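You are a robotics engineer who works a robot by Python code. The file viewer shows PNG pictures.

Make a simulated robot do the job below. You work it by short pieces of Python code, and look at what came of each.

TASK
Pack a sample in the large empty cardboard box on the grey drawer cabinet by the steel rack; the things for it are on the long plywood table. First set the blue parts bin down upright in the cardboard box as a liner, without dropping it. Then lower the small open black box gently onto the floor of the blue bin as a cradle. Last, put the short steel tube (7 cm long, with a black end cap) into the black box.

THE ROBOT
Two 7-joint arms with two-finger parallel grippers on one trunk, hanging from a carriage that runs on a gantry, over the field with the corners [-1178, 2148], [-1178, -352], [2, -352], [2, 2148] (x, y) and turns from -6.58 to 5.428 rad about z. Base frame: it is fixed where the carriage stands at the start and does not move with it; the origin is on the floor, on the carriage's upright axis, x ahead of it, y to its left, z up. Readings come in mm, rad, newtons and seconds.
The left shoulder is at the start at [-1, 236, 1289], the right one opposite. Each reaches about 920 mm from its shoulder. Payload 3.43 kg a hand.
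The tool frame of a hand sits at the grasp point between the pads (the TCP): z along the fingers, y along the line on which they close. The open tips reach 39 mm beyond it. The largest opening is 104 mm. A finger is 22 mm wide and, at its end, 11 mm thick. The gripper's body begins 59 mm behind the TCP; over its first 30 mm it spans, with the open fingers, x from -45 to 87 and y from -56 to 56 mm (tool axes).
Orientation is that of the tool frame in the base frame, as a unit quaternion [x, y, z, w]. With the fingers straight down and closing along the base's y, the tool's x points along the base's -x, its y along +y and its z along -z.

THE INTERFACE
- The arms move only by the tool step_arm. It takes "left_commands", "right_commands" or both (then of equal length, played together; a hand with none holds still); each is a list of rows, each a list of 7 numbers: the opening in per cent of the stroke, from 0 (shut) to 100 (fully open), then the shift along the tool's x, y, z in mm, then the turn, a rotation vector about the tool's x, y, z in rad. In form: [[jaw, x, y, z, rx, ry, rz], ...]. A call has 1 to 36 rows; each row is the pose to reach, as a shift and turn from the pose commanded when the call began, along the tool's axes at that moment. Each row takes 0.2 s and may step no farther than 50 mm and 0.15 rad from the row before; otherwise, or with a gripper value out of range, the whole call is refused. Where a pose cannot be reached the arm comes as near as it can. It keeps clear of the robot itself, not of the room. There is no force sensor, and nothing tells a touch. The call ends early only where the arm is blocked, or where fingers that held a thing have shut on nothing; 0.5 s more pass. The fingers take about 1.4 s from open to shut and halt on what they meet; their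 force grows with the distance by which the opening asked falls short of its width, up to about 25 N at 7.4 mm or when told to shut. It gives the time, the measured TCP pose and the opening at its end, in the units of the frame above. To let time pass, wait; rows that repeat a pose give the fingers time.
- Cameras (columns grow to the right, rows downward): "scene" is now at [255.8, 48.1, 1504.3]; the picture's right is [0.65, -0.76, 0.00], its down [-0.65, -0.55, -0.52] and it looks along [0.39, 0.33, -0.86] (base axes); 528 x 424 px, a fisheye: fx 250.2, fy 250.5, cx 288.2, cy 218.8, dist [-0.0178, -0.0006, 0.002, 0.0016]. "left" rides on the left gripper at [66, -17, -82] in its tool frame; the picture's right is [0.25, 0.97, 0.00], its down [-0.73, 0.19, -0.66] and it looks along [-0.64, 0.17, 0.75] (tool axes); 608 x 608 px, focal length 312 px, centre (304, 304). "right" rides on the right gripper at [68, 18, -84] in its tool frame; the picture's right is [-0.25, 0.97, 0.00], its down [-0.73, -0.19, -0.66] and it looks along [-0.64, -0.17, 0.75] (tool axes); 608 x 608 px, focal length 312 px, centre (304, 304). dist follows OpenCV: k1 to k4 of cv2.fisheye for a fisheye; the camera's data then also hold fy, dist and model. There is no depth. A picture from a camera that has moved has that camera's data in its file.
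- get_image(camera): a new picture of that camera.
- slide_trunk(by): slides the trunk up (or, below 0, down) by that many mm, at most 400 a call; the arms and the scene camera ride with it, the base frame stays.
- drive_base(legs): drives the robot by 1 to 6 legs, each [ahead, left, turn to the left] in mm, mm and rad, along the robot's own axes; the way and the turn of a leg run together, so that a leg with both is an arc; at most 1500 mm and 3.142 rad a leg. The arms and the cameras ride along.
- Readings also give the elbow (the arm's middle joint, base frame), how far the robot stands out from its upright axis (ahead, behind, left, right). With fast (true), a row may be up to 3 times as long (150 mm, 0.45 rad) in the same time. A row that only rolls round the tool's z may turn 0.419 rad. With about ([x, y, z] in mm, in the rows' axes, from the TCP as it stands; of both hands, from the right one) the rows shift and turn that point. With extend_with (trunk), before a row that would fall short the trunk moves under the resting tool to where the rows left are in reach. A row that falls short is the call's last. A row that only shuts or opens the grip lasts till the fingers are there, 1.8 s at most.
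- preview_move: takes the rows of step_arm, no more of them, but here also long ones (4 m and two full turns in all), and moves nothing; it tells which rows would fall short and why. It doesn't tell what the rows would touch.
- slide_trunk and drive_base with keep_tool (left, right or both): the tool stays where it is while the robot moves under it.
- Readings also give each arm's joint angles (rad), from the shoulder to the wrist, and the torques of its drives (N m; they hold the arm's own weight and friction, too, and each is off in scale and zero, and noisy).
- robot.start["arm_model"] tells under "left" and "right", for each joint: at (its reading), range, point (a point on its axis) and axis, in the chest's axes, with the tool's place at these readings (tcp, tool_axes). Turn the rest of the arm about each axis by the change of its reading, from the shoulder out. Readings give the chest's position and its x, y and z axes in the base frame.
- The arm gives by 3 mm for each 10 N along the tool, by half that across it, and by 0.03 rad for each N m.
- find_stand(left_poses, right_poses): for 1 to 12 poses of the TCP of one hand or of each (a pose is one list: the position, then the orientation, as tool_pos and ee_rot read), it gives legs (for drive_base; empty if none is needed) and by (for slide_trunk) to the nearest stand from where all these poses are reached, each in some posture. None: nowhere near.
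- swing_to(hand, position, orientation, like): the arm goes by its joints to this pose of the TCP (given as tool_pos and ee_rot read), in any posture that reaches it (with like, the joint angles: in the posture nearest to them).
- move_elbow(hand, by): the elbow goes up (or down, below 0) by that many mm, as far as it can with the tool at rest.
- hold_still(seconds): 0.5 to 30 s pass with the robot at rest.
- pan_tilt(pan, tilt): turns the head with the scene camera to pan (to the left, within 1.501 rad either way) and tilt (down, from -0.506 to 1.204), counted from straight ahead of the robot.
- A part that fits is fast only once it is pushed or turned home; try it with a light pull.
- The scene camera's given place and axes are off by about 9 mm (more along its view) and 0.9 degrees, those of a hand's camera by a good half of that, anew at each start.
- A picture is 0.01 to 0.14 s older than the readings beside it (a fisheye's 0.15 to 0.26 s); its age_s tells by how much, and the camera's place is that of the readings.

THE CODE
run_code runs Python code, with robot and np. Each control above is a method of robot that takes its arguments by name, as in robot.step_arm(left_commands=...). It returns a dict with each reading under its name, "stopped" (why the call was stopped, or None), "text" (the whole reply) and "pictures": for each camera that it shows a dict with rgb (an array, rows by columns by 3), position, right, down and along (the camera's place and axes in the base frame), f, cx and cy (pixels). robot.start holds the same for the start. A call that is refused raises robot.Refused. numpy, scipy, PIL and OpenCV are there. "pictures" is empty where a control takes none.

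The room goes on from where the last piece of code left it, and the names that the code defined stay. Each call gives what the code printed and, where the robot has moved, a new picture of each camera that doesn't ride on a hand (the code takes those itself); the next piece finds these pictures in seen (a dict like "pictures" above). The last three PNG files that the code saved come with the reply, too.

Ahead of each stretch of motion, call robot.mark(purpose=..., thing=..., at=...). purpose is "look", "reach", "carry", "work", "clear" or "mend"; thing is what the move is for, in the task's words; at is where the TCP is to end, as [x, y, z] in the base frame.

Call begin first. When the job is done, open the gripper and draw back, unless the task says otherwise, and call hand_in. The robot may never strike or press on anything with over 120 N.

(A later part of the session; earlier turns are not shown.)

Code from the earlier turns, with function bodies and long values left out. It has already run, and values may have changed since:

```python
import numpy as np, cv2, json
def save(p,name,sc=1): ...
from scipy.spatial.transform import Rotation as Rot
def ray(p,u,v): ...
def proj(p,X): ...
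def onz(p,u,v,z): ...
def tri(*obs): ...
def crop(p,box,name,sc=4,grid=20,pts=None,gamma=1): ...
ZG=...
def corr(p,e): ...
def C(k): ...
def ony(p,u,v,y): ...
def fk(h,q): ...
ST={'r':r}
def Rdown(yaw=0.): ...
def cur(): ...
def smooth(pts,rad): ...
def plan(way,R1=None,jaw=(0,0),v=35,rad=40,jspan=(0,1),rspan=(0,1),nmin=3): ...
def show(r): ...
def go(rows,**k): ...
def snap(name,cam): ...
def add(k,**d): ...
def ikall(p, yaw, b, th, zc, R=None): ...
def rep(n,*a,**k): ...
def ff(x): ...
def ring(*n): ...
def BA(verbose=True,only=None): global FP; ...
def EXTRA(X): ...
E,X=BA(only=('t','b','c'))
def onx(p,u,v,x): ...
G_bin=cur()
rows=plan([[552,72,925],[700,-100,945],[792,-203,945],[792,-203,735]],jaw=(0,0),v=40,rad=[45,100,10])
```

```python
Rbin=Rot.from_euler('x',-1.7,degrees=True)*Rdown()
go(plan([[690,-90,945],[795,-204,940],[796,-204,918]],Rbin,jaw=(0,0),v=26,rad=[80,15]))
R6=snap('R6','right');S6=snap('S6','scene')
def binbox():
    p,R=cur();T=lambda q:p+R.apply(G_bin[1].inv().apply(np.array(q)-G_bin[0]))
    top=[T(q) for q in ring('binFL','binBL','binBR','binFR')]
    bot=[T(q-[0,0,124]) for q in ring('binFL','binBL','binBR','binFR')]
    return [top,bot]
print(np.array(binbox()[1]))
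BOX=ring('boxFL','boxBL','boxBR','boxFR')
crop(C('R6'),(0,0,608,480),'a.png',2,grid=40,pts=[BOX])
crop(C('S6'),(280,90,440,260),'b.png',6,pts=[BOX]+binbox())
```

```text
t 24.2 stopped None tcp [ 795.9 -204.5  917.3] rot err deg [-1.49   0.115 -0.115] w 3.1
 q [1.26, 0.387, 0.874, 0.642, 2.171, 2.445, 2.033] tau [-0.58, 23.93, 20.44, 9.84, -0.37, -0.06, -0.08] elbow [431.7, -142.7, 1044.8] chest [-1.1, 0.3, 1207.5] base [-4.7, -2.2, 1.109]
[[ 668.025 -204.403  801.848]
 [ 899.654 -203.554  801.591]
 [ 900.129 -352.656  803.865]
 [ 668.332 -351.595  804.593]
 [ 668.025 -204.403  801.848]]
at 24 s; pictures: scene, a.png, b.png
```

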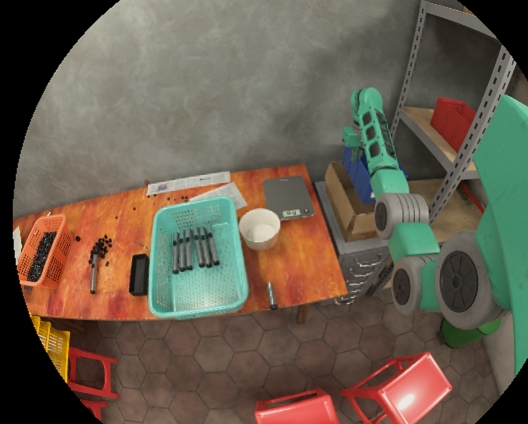

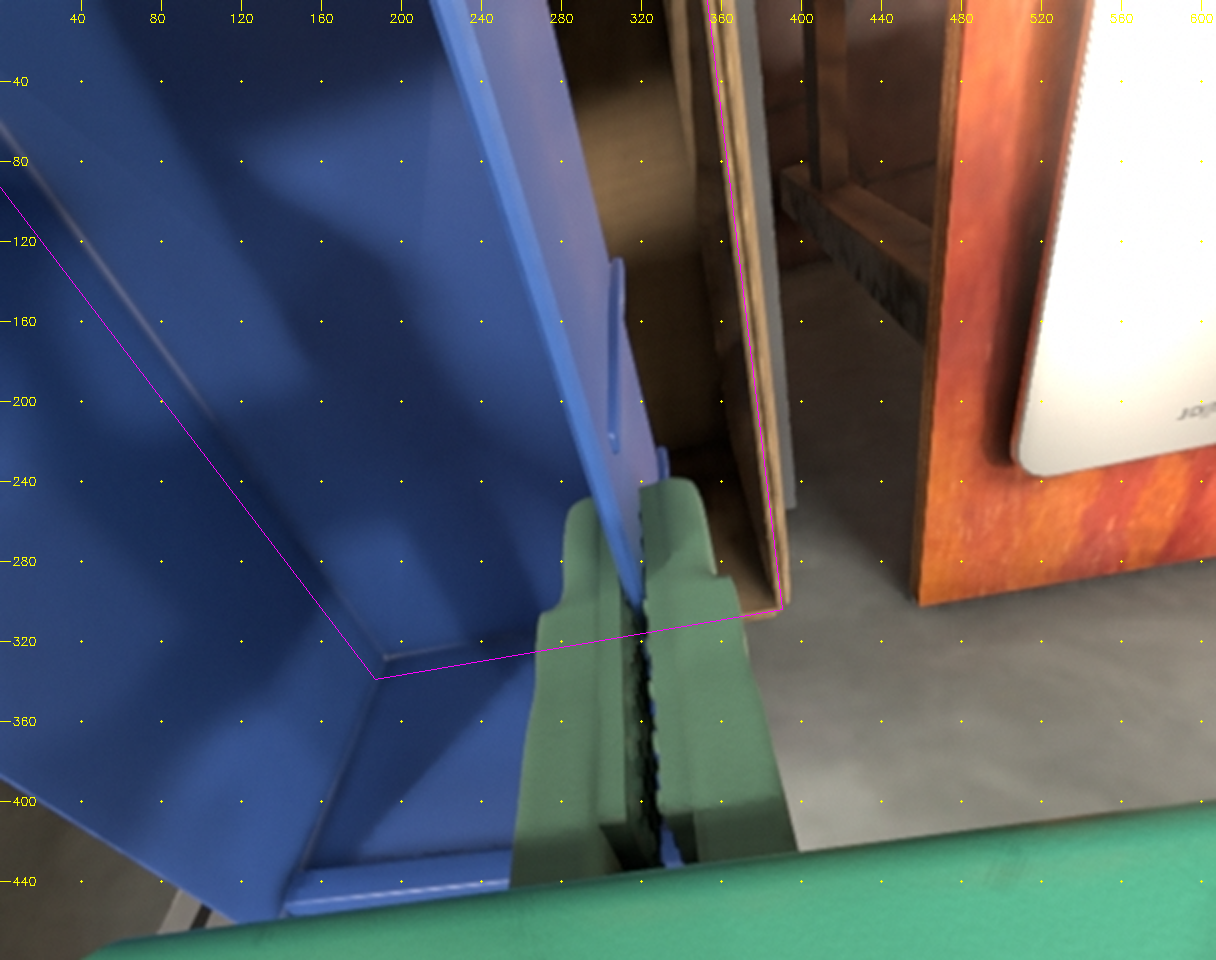

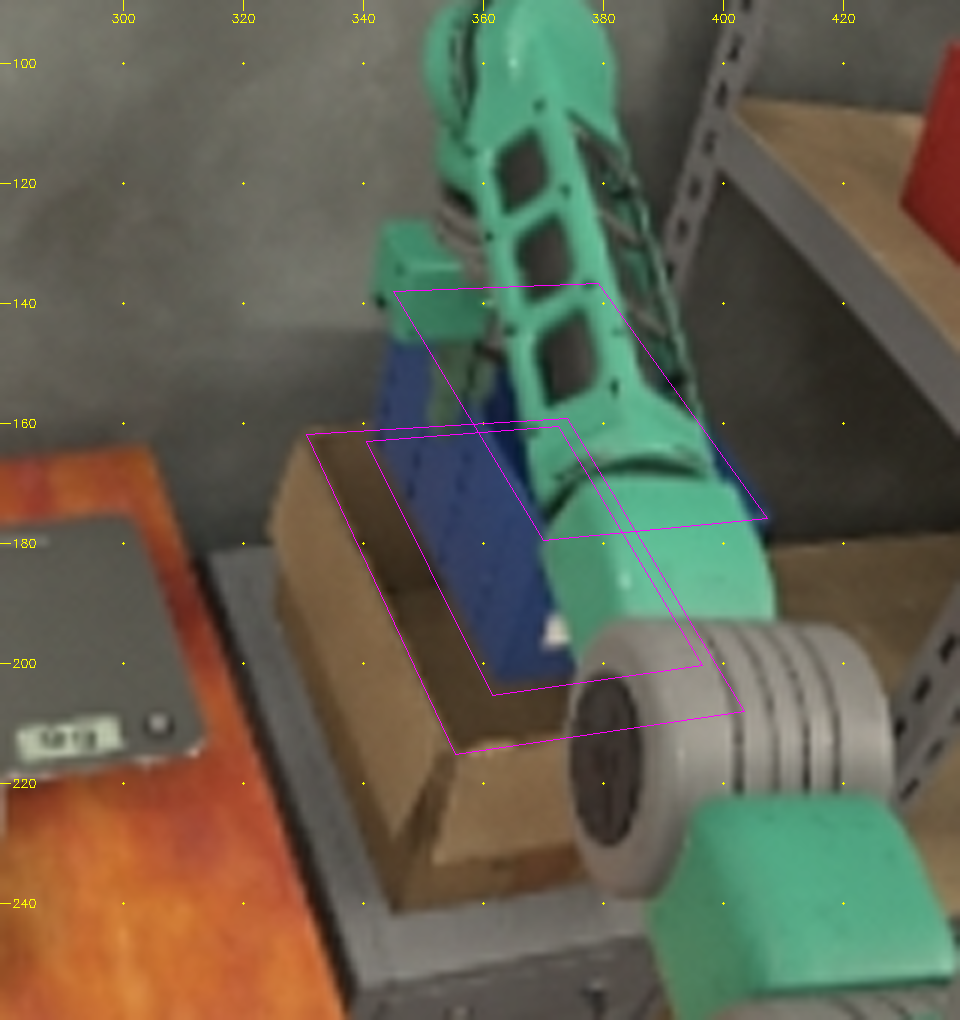

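```python
add('R6',tBR=(459,302.5),boxBL=(390,306),cabBL=(397,253))
add('S6',tBR=(304,164),cabBL=(313,181.5),cabFL=(339,254),boxbFL=(345,241.5),boxFL=(355,214),boxBL=(330.5,161.5))
add('R5',p1=(494,391.5),p2=(496,365.5),p5=(486,366))
add('R3',binfBR=(186,326))
E,X=BA(only=('t','b','c'))
```

```text
cost 58.90302751076887 finger [10.555 10.526 68.949  2.013 39.158 28.433]
scene [ 1.441  1.96  -0.865] [-0.324  0.489 -1.258]
left [ -0.94   -0.183 -12.121] [ 0.014 -0.34   0.056]
right [-6.428 -1.074 -2.88 ] [-0.319 -0.135  0.401]
tBR [1011.   -83.2  717.3] [1.9 1.1 2. ] {'S0': 0.7, 'R0': 0.5, 'L0': 0.4, 'S2': 0.4, 'R1': 0.8, 'R6': 0.4, 'S6': 0.1}
tFR [398.7 -83.7 717.3] [0.9 1.  2.3] {'S0': 0.6, 'R0': 0.4, 'S1': 0.7}
tubeEnd [471.9 148.9 729.6] [1.1 1.  2.8] {'S0': 0.5, 'R0': 0.7, 'L0': 0.2, 'S2': 0.3, 'S3': 0.7}
binBL [657.1  75.8 844. ] [1.8 0.7 2. ] {'S0': 0.7, 'R0': 0.1, 'R1': 0.4}
binFR [425.6 -72.3 843.8] [0.9 0.9 2.2] {'S0': 0.2, 'R0': 0.1}
binFL [425.4  74.9 843.8] [0.9 0.9 2.2] {'S0': 0.5, 'R0': 0.3}
binfBR [650.2 -67.9 722.2] [1.9 1.5 2.8] {'S0': 0.4, 'R0': 0.7, 'R1': 2.3, 'R3': 2.7}
binfBL [651.2  68.8 722.4] [2.2 1.4 3.1] {'S0': 0.7, 'R0': 0.6}
cabFL [ 591.9 -135.3  616.9] [1.8 1.4 3.8] {'S0': 0.8, 'R0': 0.9, 'S2': 0.7, 'S6': 0.8}
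cabFR [ 591.8 -414.4  617. ] [2.  2.6 3.8] {'R0': 0.4, 'S2': 0.2, 'S3': 0.2}
boxBR [ 925.2 -376.5  789.9] [2.6 2.2 2. ] {'R0': 0.2, 'S2': 0.4, 'S3': 0.5, 'R2': 0.3}
boxFR [ 639.5 -375.7  790. ] [1.8 1.8 2.1] {'R0': 0.5, 'S2': 0.4, 'S3': 0.6}
boxfBR [ 922.1 -373.7  622.9] [3.2 2.4 4.4] {'R0': 0.3, 'S2': 0.1, 'S3': 0.1}
binBR [657.6 -73.5 843.6] [1.6 1.3 1.9] {'R0': 0.7, 'S2': 1.0, 'R1': 0.6}
boxFL [ 638.9 -172.2  790.2] [1.2 1.2 1.8] {'R0': 0.8, 'S2': 0.3, 'R1': 0.8, 'S6': 0.9}
boxBL [ 927.3 -170.8  790.2] [1.9 0.9 2.1] {'R0': 0.6, 'S2': 0.8, 'S3': 0.4, 'R6': 0.6, 'S6': 0.2}
cabBL [ 992.4 -134.8  616.8] [3.  1.3 3.8] {'R0': 0.5, 'S2': 0.5, 'R6': 0.3, 'S6': 1.1}
boxbFL [ 640.3 -172.2  617.2] [1.8 1.4 3.8] {'R0': 0.2, 'S2': 0.2, 'S6': 0.7}
at 24 s; pictures: none, as the robot has not moved
```

```python
go(plan([[796,-205,744]],Rbin,jaw=(0,0),v=20))
R7=snap('R7','right');S7=snap('S7','scene')
crop(C('R7'),(0,0,608,480),'a.png',2,grid=40,gamma=.7)
crop(C('S7'),(280,90,440,260),'b.png',6,pts=[BOX])
```

```text
t 27.0 stopped None tcp [ 796.9 -205.   742.2] rot err deg [-1.948 -0.115  0.   ] w 3.1
 q [1.257, 0.429, 0.466, 0.689, 2.487, 1.92, 2.368] tau [0.12, 23.82, 19.52, 10.21, -0.3, 0.06, -0.1] elbow [426.0, -140.5, 990.2] chest [-1.1, 0.3, 1207.5] base [-4.7, -2.2, 1.109]
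at 27 s; pictures: scene, a.png, b.png
```

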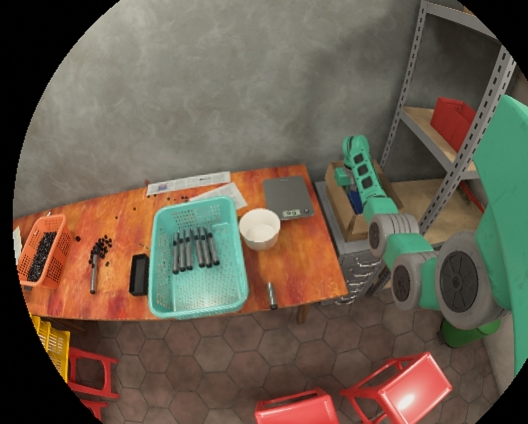

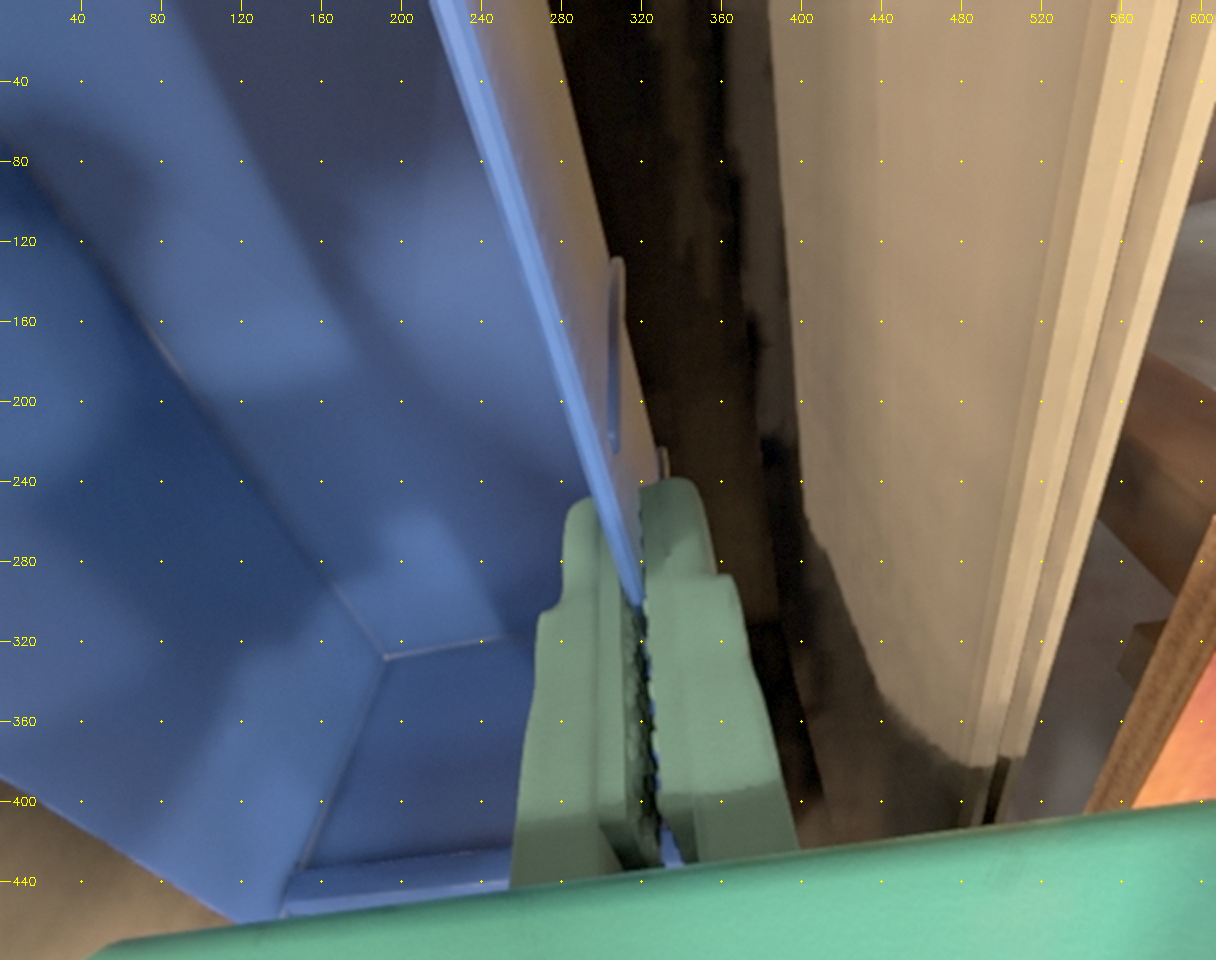

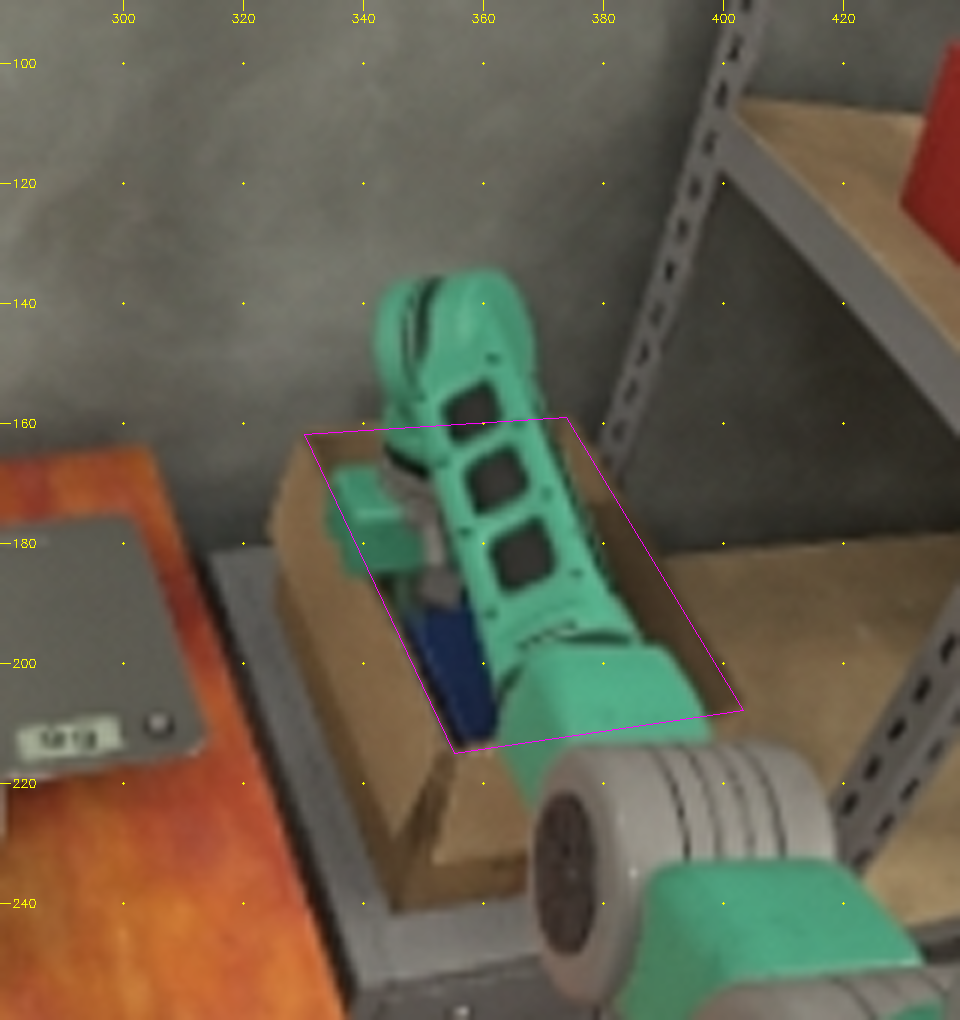

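```python
print(tri((C('R6'),362,222),(C('R7'),388,311)),onx(C('R7'),388,311,923))
p,R=cur()
go(plan([p-[0,0,4.5]],None,jaw=(0,0),v=3))
R8=snap('R8','right')
def flow(A,B,pts):
    a=cv2.cvtColor(A['rgb'],cv2.COLOR_RGB2GRAY);b=cv2.cvtColor(B['rgb'],cv2.COLOR_RGB2GRAY);o=[]
    for u,v in pts:
        m=cv2.matchTemplate(b[v-26:v+26,u-26:u+26],a[v-14:v+14,u-14:u+14],cv2.TM_CCOEFF_NORMED);_,sc,_,l=cv2.minMaxLoc(m);o.append((l[0]-12,l[1]-12,round(sc,2)))
    return o
print(flow(R7,R8,[(192,329),(307,130),(306,220),(145,445)]))
crop(C('R8'),(0,0,608,480),'a.png',2,grid=40,gamma=.7)
```

```text
(array([ 930.5  , -174.655,  619.075]), [2.3, 2.3]) [ 923.    -172.977  626.41 ]
t 28.1 stopped None tcp [ 797.1 -204.8  741.1] rot err deg [-2.062  0.115  0.   ] w 3.1
 q [1.257, 0.436, 0.461, 0.684, 2.489, 1.915, 2.37] tau [-0.47, 20.2, 17.65, 9.39, -0.15, -0.29, -0.05] elbow [422.9, -140.4, 989.9] chest [-1.1, 0.2, 1207.5] base [-4.7, -2.2, 1.109]
[(0, 0, 0.99), (0, 0, 1.0), (0, 0, 1.0), (0, 0, 1.0)]
at 28 s; pictures: scene, a.png
```

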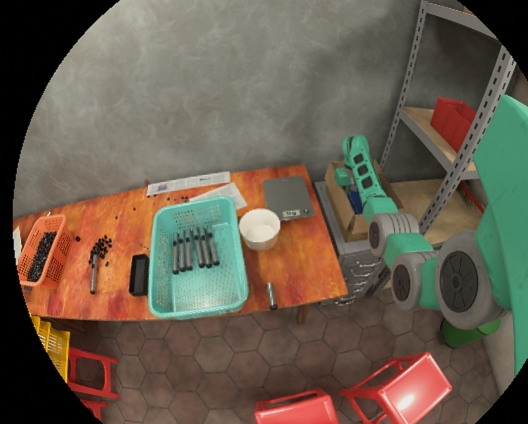

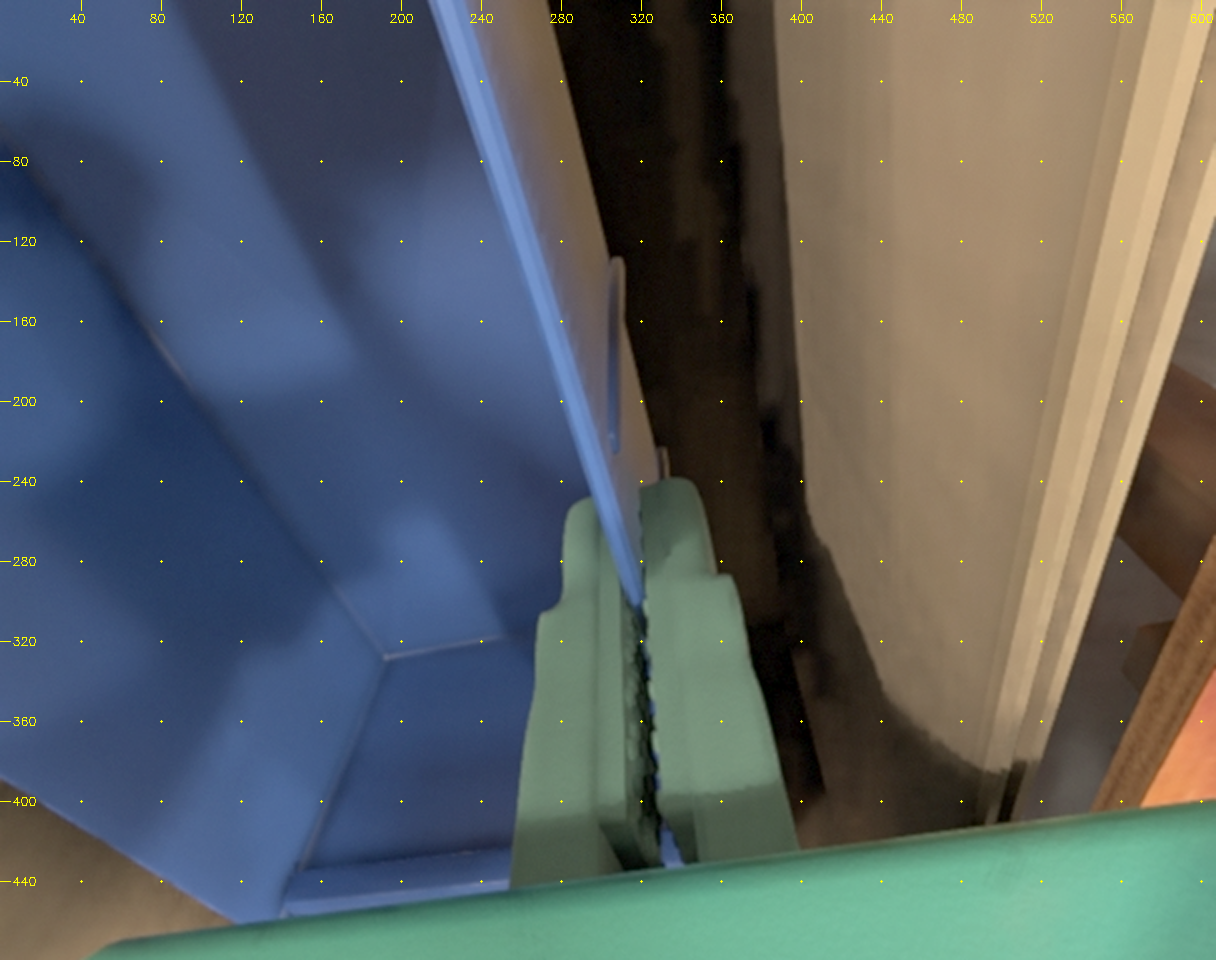

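```python
robot.mark(purpose='clear',thing='blue parts bin',at=[797,-205,880])
go([[17,0,0,-1.5,0,0,0],[17,0,0,-2,0,0,0],[17,0,0,-2,0,0,0]])
R9=snap('R9','right')
print(flow(R7,R9,[(192,329),(307,130),(306,220),(145,445)]))
crop(C('R9'),(0,0,608,480),'a.png',2,grid=40,gamma=.7)
crop(C('S6'),(100,180,300,330),'b.png',6)
crop(C('S3'),(20,200,270,400),'c.png',4)
```

```text
t 29.1 stopped None tcp [ 799.7 -204.1  741.1] rot err deg [-2.062  0.     0.   ] w 17.9
 q [1.255, 0.436, 0.459, 0.684, 2.489, 1.913, 2.372] tau [-0.57, 21.75, 17.49, 9.33, -0.15, 0.14, -0.07] elbow [422.9, -140.4, 989.9] chest [-0.9, 0.1, 1207.5] base [-4.7, -2.2, 1.109]
[(0, -1, 0.97), (-2, 0, 0.99), (-6, 4, 0.98), (-2, -1, 0.99)]
at 29 s; pictures: scene, a.png, b.png, c.png
```

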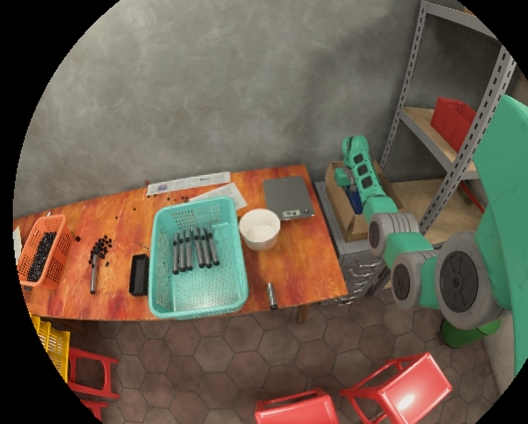

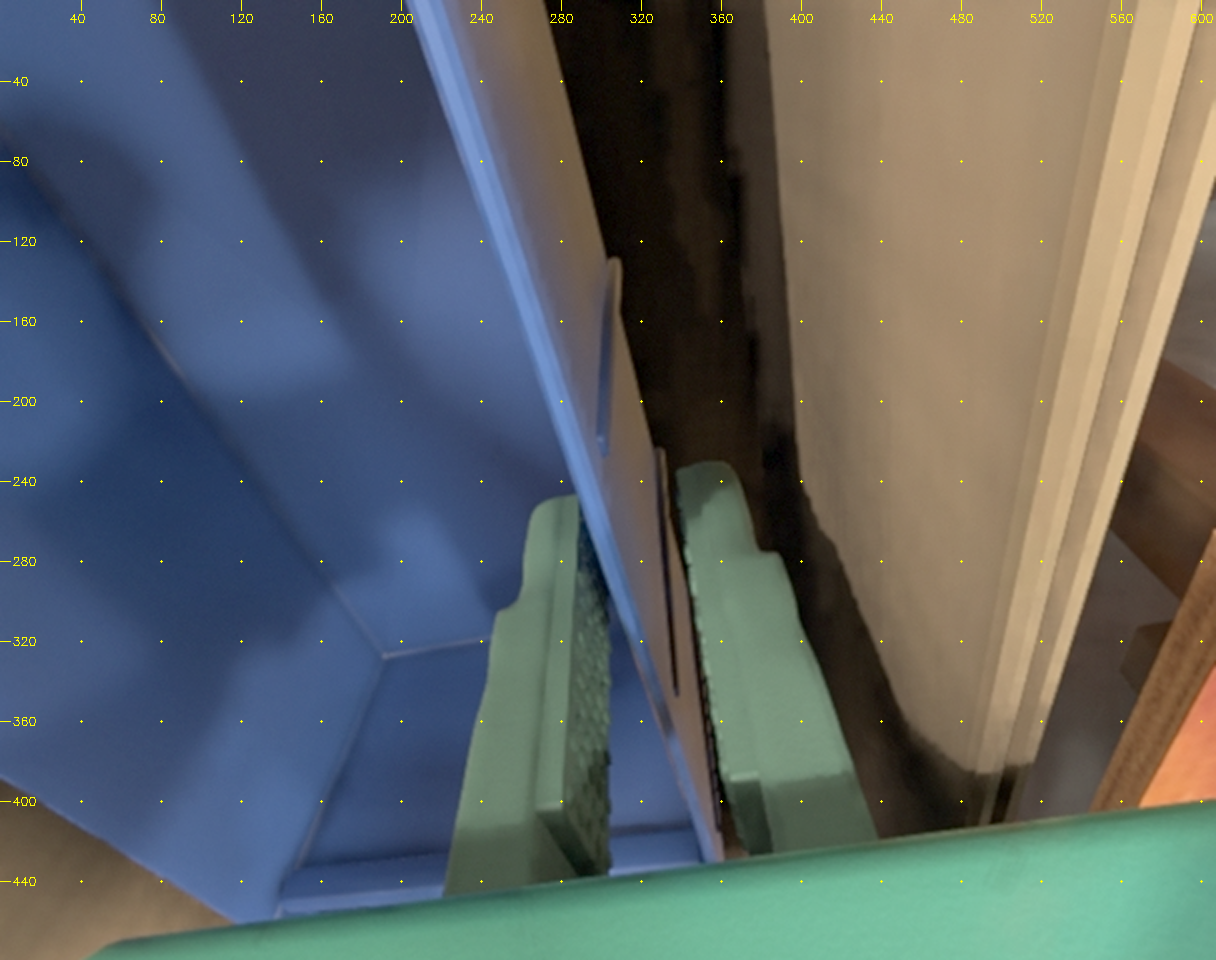

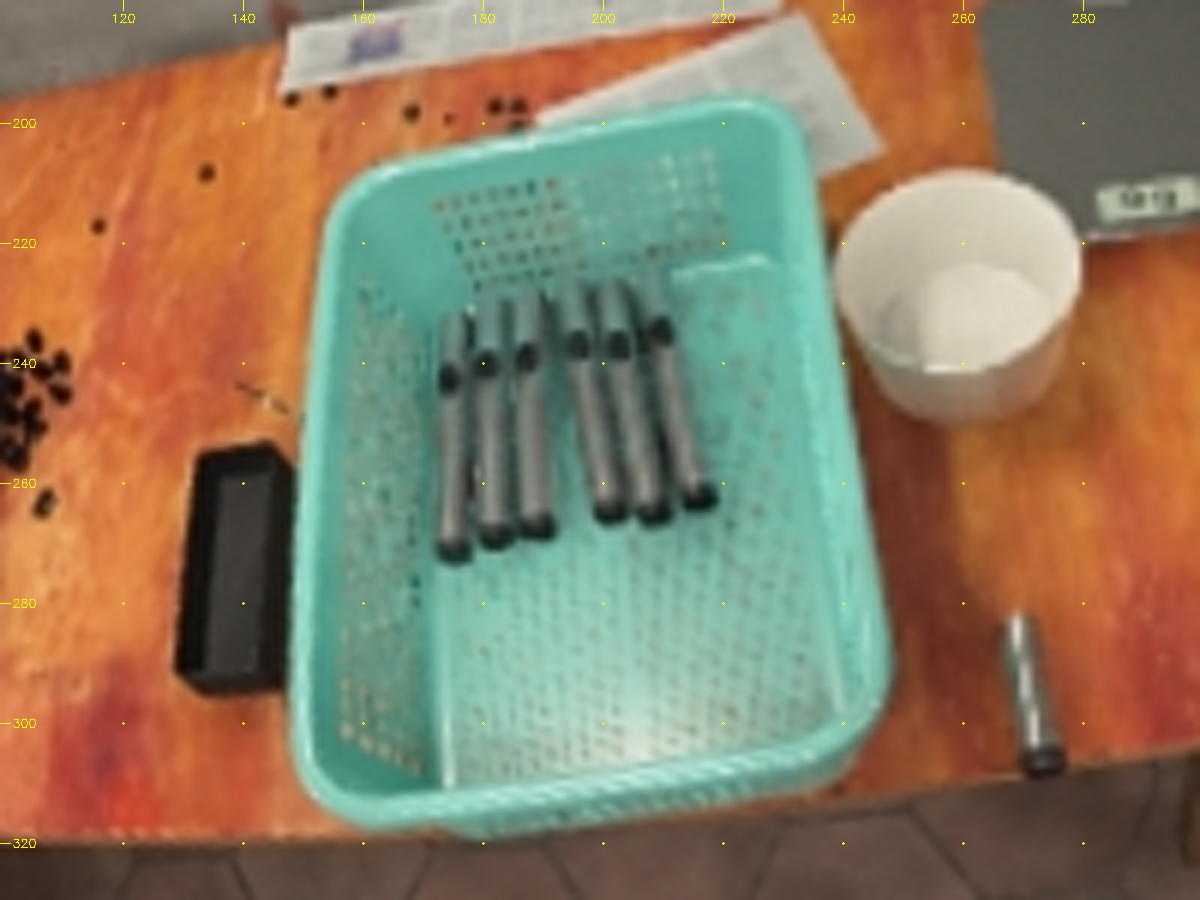

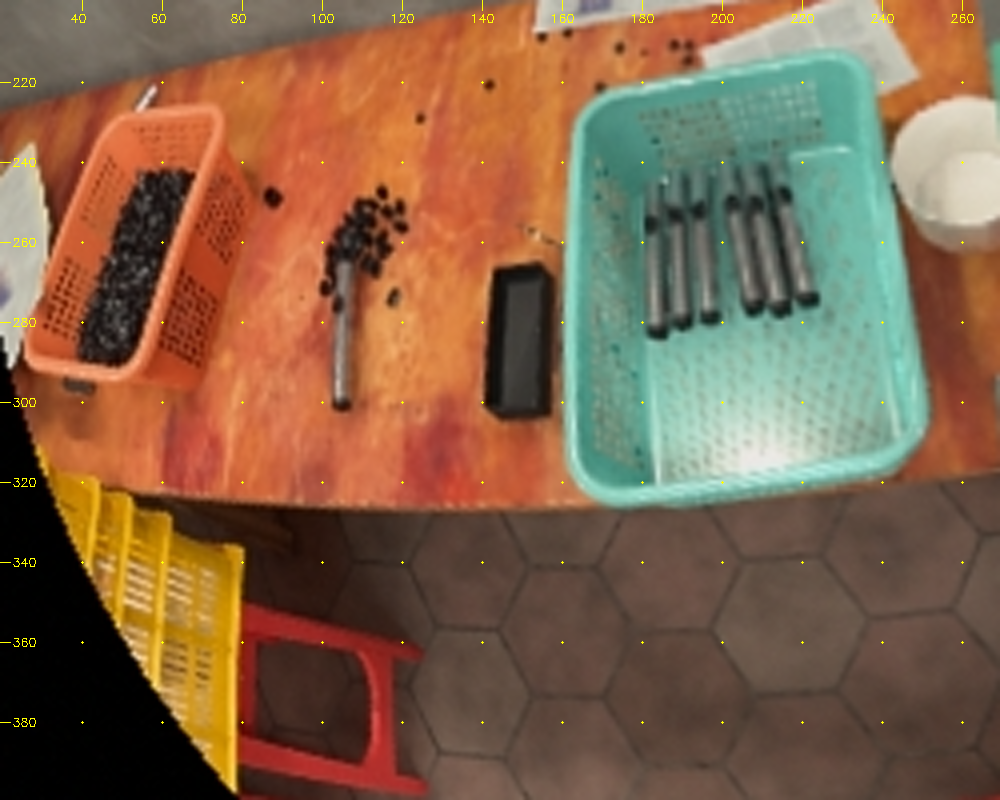

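```python
add('S0',kFL=(211,196.5),kBL=(237,174.5));add('L0',kFL=(478,160),kBR=(392,251),kbFR=(431,142.5),kbBR=(387.5,239))
add('S6',kFL=(128.3,292),kBL=(132.3,254.5),kBR=(145,252.7),d1=(168,198.3),d2=(134,208.3),p3=(147.5,184),p4=(145.7,195.3),k1=(209.5,234.3))
add('S3',kFL=(140.3,301.7),kBL=(142.7,266.3),kBR=(155,264.7),kbFR=(157,303.7),kbBR=(157.7,269))
ZG['krim']=['kFL','kBL','kBR'];ZG['table']+=['kbFR','kbBR']
E,X=BA(only=('k','t'))
print(onz(C('L0'),438,149,X['kFL'][2]))
print('crate',tri((C('S0'),156,184),(C('S3'),80.5,336)))
for z in (820,840,860):
    print(z,'basket left rim',onz(C('L0'),400,165,z),onz(C('L0'),368,252,z),onz(C('S6'),148.5,270,z),onz(C('S0'),234,192,z),'right rim',onz(C('L0'),93,90,z),onz(C('S6'),243,260,z))
```

```text
cost 65.16491350648984 finger [10.555 10.537 69.019  2.09  39.128 28.407]
scene [ 1.539  2.722 -0.795] [-0.279  0.506 -1.254]
left [ -1.552   0.267 -12.318] [ 0.012 -0.339  0.11 ]
right [-6.372 -1.056 -3.038] [-0.331 -0.168  0.418]
tBR [1010.6  -83.5  717.8] [1.9 1.1 1.9] {'S0': 0.7, 'R0': 0.6, 'L0': 0.4, 'S2': 0.4, 'R1': 0.7, 'R6': 0.5, 'S6': 0.1}
tFR [398.6 -83.7 717.8] [0.9 1.  2.2] {'S0': 0.6, 'R0': 0.4, 'S1': 0.7}
k1 [672.2 325.2 743.3] [1.8 1.4 2.6] {'S0': 0.4, 'S1': 0.7, 'L0': 0.2, 'R0': 1.3, 'S3': 0.4, 'S6': 0.8}
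tubeEnd [472.  148.6 729.9] [1.  1.  2.6] {'S0': 0.5, 'R0': 0.8, 'L0': 0.3, 'S2': 0.5, 'S3': 0.8}
kFL [480.8 614.8 751.4] [2.3 4.3 6.5] {'S0': 0.5, 'L0': 0.3, 'S6': 0.4, 'S3': 0.3}
kBL [623.5 619.6 751.5] [4.2 4.8 6.6] {'S0': 0.9, 'S6': 0.5, 'S3': 0.3}
kBR [625.9 567.1 751.4] [4.2 3.7 6.6] {'L0': 0.6, 'S6': 0.3, 'S3': 0.5}
kbFR [482.6 563.1 717.7] [1.6 1.9 2.2] {'L0': 0.2, 'S3': 0.2}
kbBR [624.8 567.7 717.7] [2.  2.1 2.2] {'L0': 0.3, 'S3': 0.3}
[481.938 560.91  751.352]
crate (array([ 388.85 , 1106.855,  530.279]), [4.5, 4.5])
820 basket left rim [494.388 500.606 820.   ] [598.954 507.901 820.   ] [517.696 504.943 820.   ] [525.737 512.932 820.   ] right rim [503.545 207.724 820.   ] [515.258 212.046 820.   ]
840 basket left rim [489.853 493.464 840.   ] [588.158 500.322 840.   ] [506.259 493.7   840.   ] [517.807 499.246 840.   ] right rim [498.462 218.117 840.   ] [503.902 210.386 840.   ]
860 basket left rim [485.317 486.321 860.   ] [577.363 492.743 860.   ] [494.823 482.458 860.   ] [509.877 485.559 860.   ] right rim [493.379 228.509 860.   ] [492.545 208.725 860.   ]
at 29 s; pictures: none, as the robot has not moved
```

```python
p,R=cur()
Rk=Rdown(np.radians(2.1))
rows=plan([[799,-205,900],[553,231,925]],Rk,jaw=(17,73),v=38,rad=70,jspan=(.3,.9),rspan=(.1,1))
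t=robot.preview_move(right_commands=rows)['text'];print(len(rows),t)
if t.startswith('every'):
    robot.mark(purpose='clear',thing='blue parts bin',at=[553,231,925])
    go(rows)
    R10=snap('R10','right');S10=snap('S10','scene')
    crop(C('S10'),(280,120,440,280),'b.png',6,pts=[BOX])
```

```text
20 every row is in reach
t 33.6 stopped None tcp [550.4 229.  925.6] rot err deg [ 0.344 -0.115  2.292] w 76.3
 q [0.325, -0.171, 1.175, 1.065, 1.833, 2.876, 2.569] tau [-0.01, 15.07, 18.03, 8.94, 0.04, 0.2, -0.14] elbow [301.8, -15.3, 992.7] chest [-0.8, 0.2, 1207.5] base [-4.7, -2.2, 1.109]
at 34 s; pictures: scene, b.png
```

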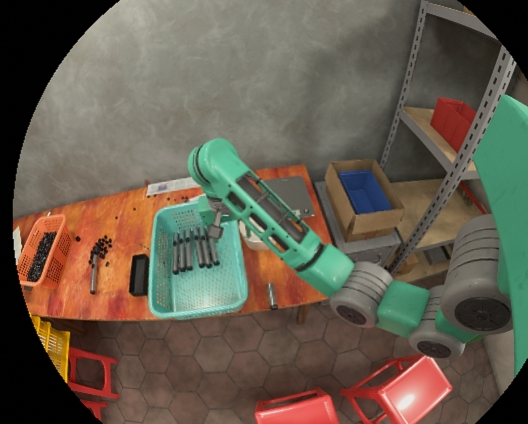

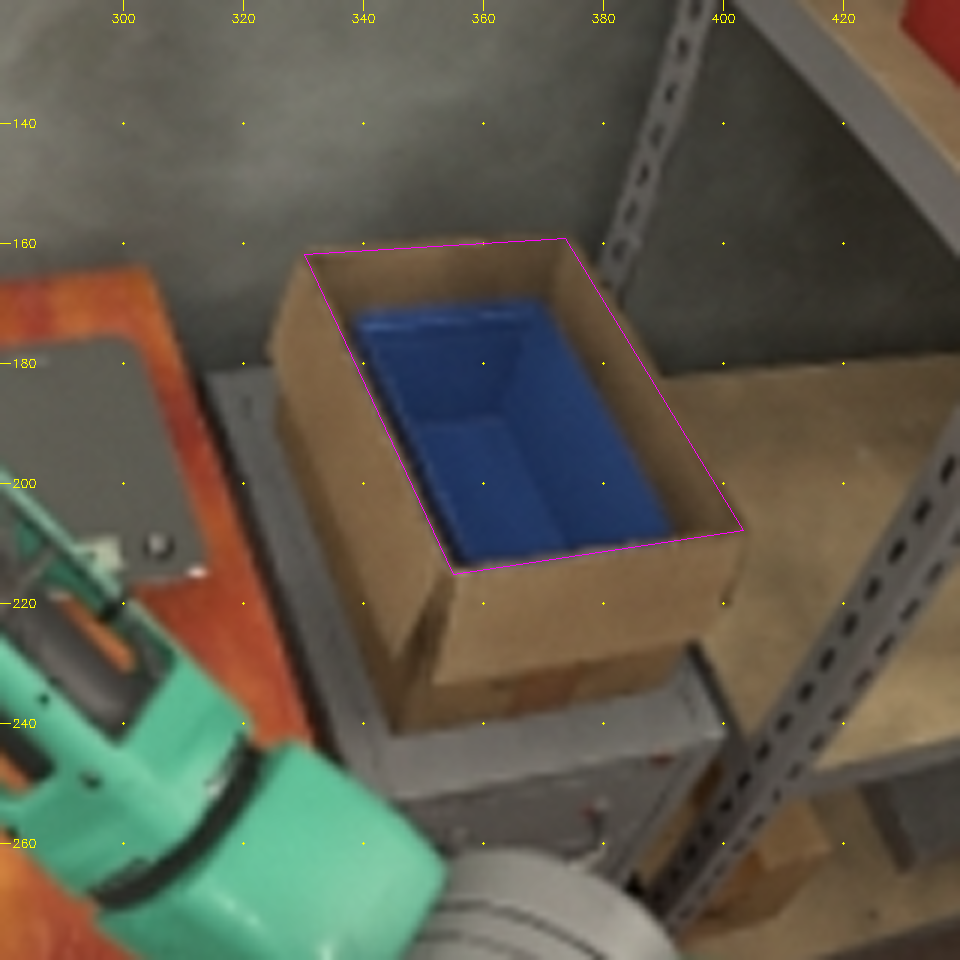

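```python
def drive_y(dy,dx=0):
    A=np.array(ST['r']['chest axes']);v=A@np.array([dx,dy,0.])
    return show(robot.drive_base(legs=[[float(v[0]),float(v[1]),0]]))
robot.mark(purpose='reach',thing='small open black box',at=[553,591,760])
r=drive_y(362);print(r['left_tool_pos'])
R11=snap('R11','right');S11=snap('S11','scene')
KB=[X['kFL'],X['kBL'],X['kBR'],X['kFL']+X['kBR']-X['kBL'],X['kFL']]
crop(C('R11'),(140,0,480,340),'a.png',3,pts=[KB],gamma=.7)
```

```text
t 36.0 stopped None tcp [552.1 584.8 925.7] rot err deg [ 0.229 -0.115  2.177] w 76.3
 q [0.326, -0.171, 1.175, 1.065, 1.833, 2.878, 2.567] tau [-0.1, 15.16, 16.96, 8.2, 0.07, -0.03, -0.02] elbow [302.6, 342.5, 988.3] chest [-0.0, 356.8, 1208.6] base [-0.7, 360.8, 1.102]
[-132.9, 978.1, 972.7]
at 36 s; pictures: scene, a.png
```

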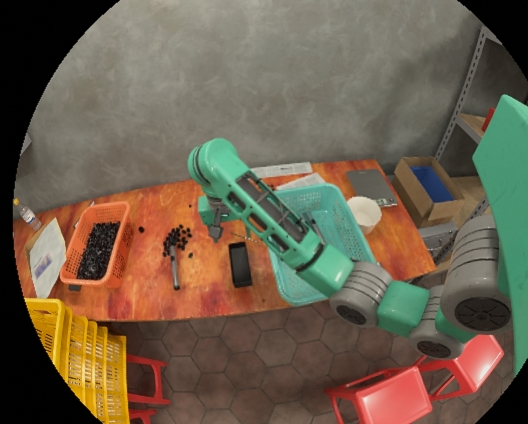

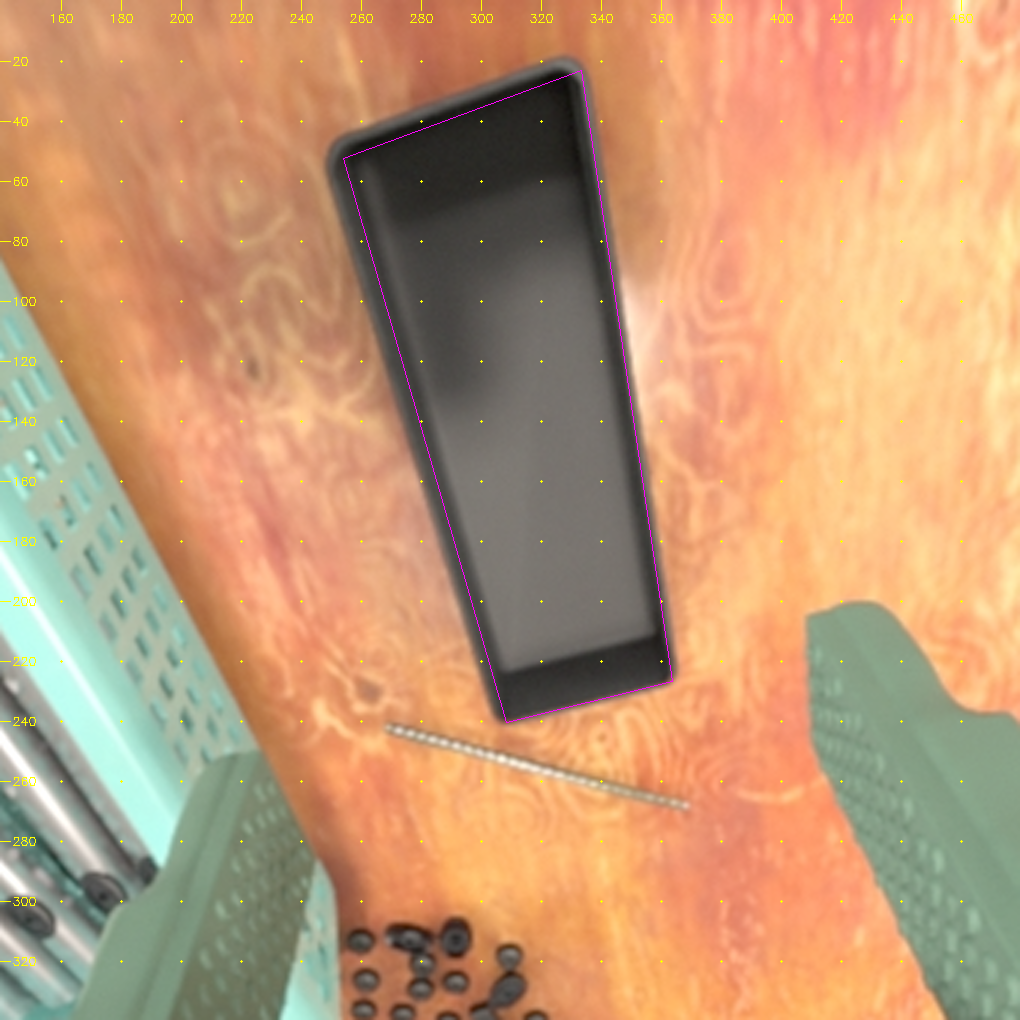

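```python
for z in (747,751):
    K=np.array([onz(C('R11'),*uv,z) for uv in [(333.5,15),(366,227.5),(304.5,242.5),(246,47.5)]])
    print(z,K,K.mean(0),np.linalg.norm(K-np.roll(K,1,0),axis=1),np.degrees(np.arctan2(*((K[1]+K[2]-K[0]-K[3])[[1,0]]))))
print('crate',tri((C('S0'),156,184),(C('S3'),80.5,336),(C('S11'),126,337)),tri((C('S0'),128,135),(C('S11'),62,301)))
crop(C('S11'),(0,270,170,424),'a.png',5)
crop(C('R11'),(230,0,390,260),'b.png',4,gamma=.5)
rep('black',[553,590,762],np.radians(2.1),357,1.103,1130)
rep('black',[553,590,890],np.radians(2.1),357,1.103,1130)
```

```text
747 [[477.277 615.967 747.   ]
 [627.517 622.088 747.   ]
 [630.001 562.835 747.   ]
 [479.997 557.569 747.   ]] [553.698 589.615 747.   ] [ 58.461 150.364  59.306 150.096] 2.1718494384497666
751 [[477.307 615.644 751.   ]
 [625.274 621.672 751.   ]
 [627.721 563.314 751.   ]
 [479.985 558.128 751.   ]] [552.572 589.69  751.   ] [ 57.577 148.09   58.409 147.827] 2.171849438449803
crate (array([ 392.26 , 1132.173,  505.498]), [3.9, 5.8, 2.2]) (array([ 394.939, 1153.058,  874.585]), [7.8, 7.8])
black ([553, 590, 762], np.float64(0.03665191429188092), 357, 1.103, 1130) (7, array([ 0.32, -0.4 , -0.39,  0.44,  1.84,  2.09,  2.59]), array([0.32, 0.5 , 1.66, 1.96, 2.43, 2.86, 3.18]))
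black ([553, 590, 890], np.float64(0.03665191429188092), 357, 1.103, 1130) (1, array([ 0.32, -0.25,  1.61,  0.65,  1.99,  2.71,  2.73]), array([ 0.32, -0.25,  1.61,  0.65,  1.99,  2.71,  2.73]))
at 36 s; pictures: a.png, b.png
```

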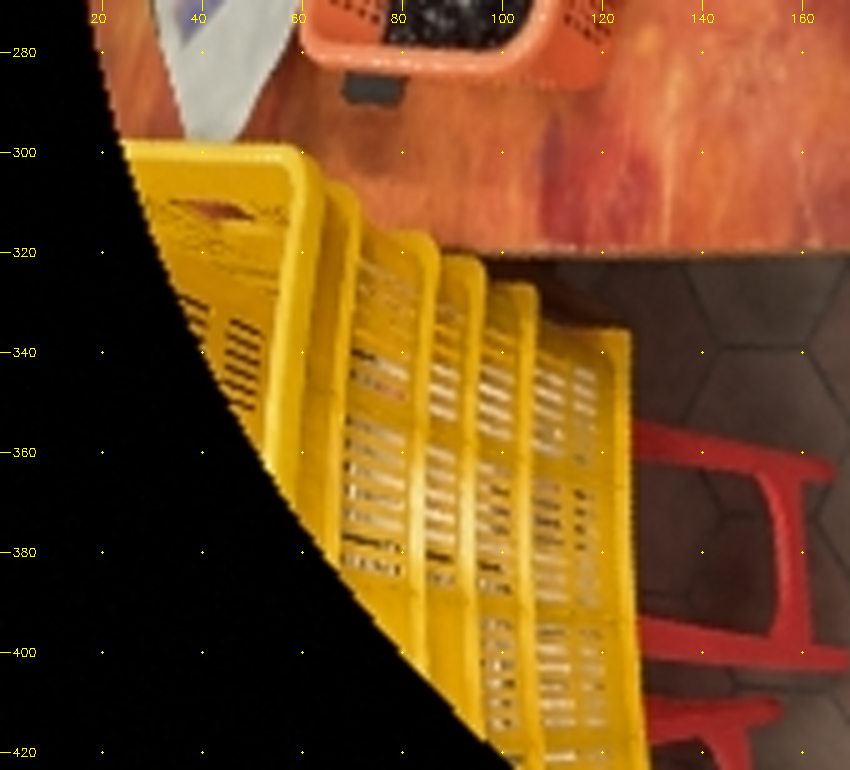

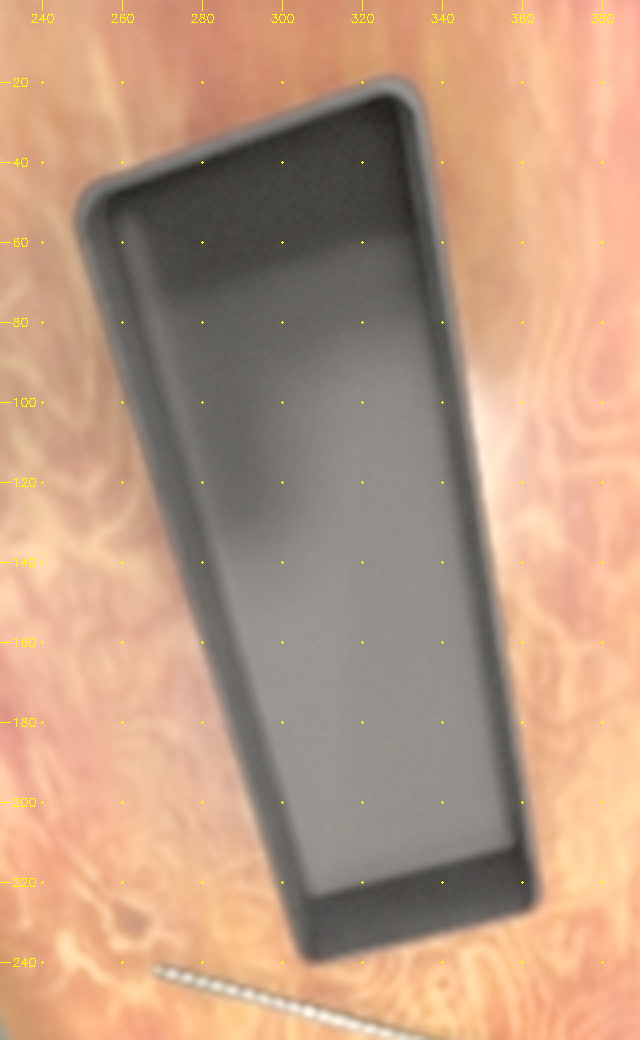

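```python
robot.mark(purpose='reach',thing='small open black box',at=[553,590,762])
show(robot.slide_trunk(by=-65))
Rk=Rdown(np.radians(2.17))
rows=plan([[553,589.7,810],[553,589.7,762.5]],Rk,jaw=(73,73),v=22,rad=20)
t=robot.preview_move(right_commands=rows)['text'];print(len(rows),t)
if t.startswith('every'):
    go(rows)
    R12=snap('R12','right')
    crop(C('R12'),(0,0,608,480),'a.png',2,grid=40,gamma=.7,pts=[[K[0]*.8+K[1]*.2,K[1],K[2],K[3]*.8+K[2]*.2]])
```

```text
t 37.5 stopped None tcp [552.  587.6 861. ] rot err deg [0.344 0.    2.177] w 76.3
 q [0.328, -0.161, 1.143, 1.084, 1.841, 2.869, 2.573] tau [0.11, 15.93, 16.89, 9.15, 0.11, -0.04, -0.06] elbow [298.5, 342.0, 927.3] chest [-0.4, 358.7, 1146.3] base [3.2, 358.1, 1.104]
8 every row is in reach
t 40.3 stopped None tcp [552.7 586.  761. ] rot err deg [-0.344 -0.115  2.062] w 76.3
 q [0.325, -0.12, 0.822, 1.213, 2.173, 2.477, 2.913] tau [-0.26, 14.76, 16.85, 8.85, 0.0, 0.03, 0.02] elbow [291.7, 329.3, 887.9] chest [-0.1, 358.7, 1144.6] base [3.2, 358.1, 1.104]
at 40 s; pictures: scene, a.png
```

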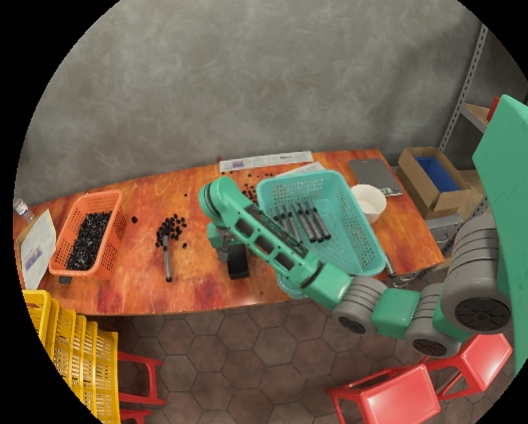

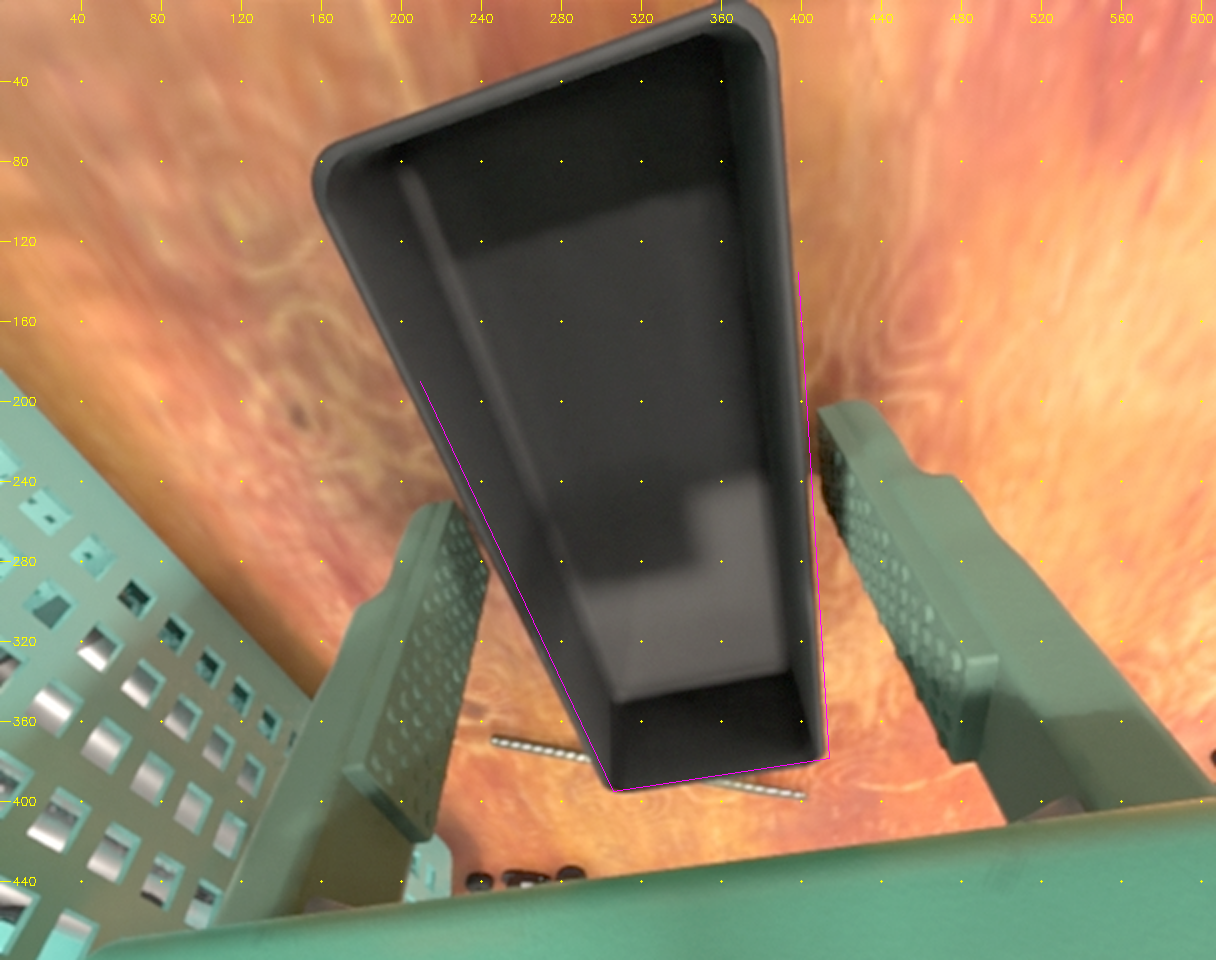

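```python
p,R=cur()
K2=np.array([onz(C('R12'),*uv,751) for uv in [(386.5,-12),(412.5,379),(304,397),(146,78)]]);print(K2,K2.mean(0),np.linalg.norm(K2-np.roll(K2,1,0),axis=1))
print('inner',[onz(C('R12'),*uv,751) for uv in [(182,140),(187,140),(388,120),(393.5,120)]])
dy=R.inv().apply(K2.mean(0)-p)[1];print(dy)
go([[66,0,dy,0,0,0,0],[47,0,dy,0,0,0,0],[47,0,dy,0,0,0,0],[47,0,dy,0,0,0,0]])
R13=snap('R13','right');G_k=cur()
crop(C('R13'),(0,0,608,480),'a.png',2,grid=40,gamma=.7)
rows=plan([[553,589,830],[600,575,895]],Rk,jaw=(47,47),v=26,rad=35)
print(len(rows),robot.preview_move(right_commands=rows)['text'])
```

```text
[[476.888 615.155 751.   ]
 [625.443 620.824 751.   ]
 [629.45  561.893 751.   ]
 [479.559 555.49  751.   ]] [552.835 588.34  751.   ] [ 59.724 148.663  59.067 150.027]
inner [array([494.575, 557.568, 751.   ]), array([494.888, 558.938, 751.   ]), array([502.466, 614.23 , 751.   ]), array([502.797, 615.679, 751.   ])]
2.3944218943944056
t 42.0 stopped None tcp [552.9 589.  763.4] rot err deg [-0.458  0.     2.062] w 58.0
 q [0.319, -0.117, 0.822, 1.21, 2.171, 2.478, 2.915] tau [0.25, 14.94, 16.67, 9.58, -0.02, 0.02, -0.06] elbow [290.8, 333.4, 887.5] chest [-0.1, 358.8, 1144.6] base [3.2, 358.1, 1.104]
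9 every row is in reach
at 42 s; pictures: scene, a.png
```

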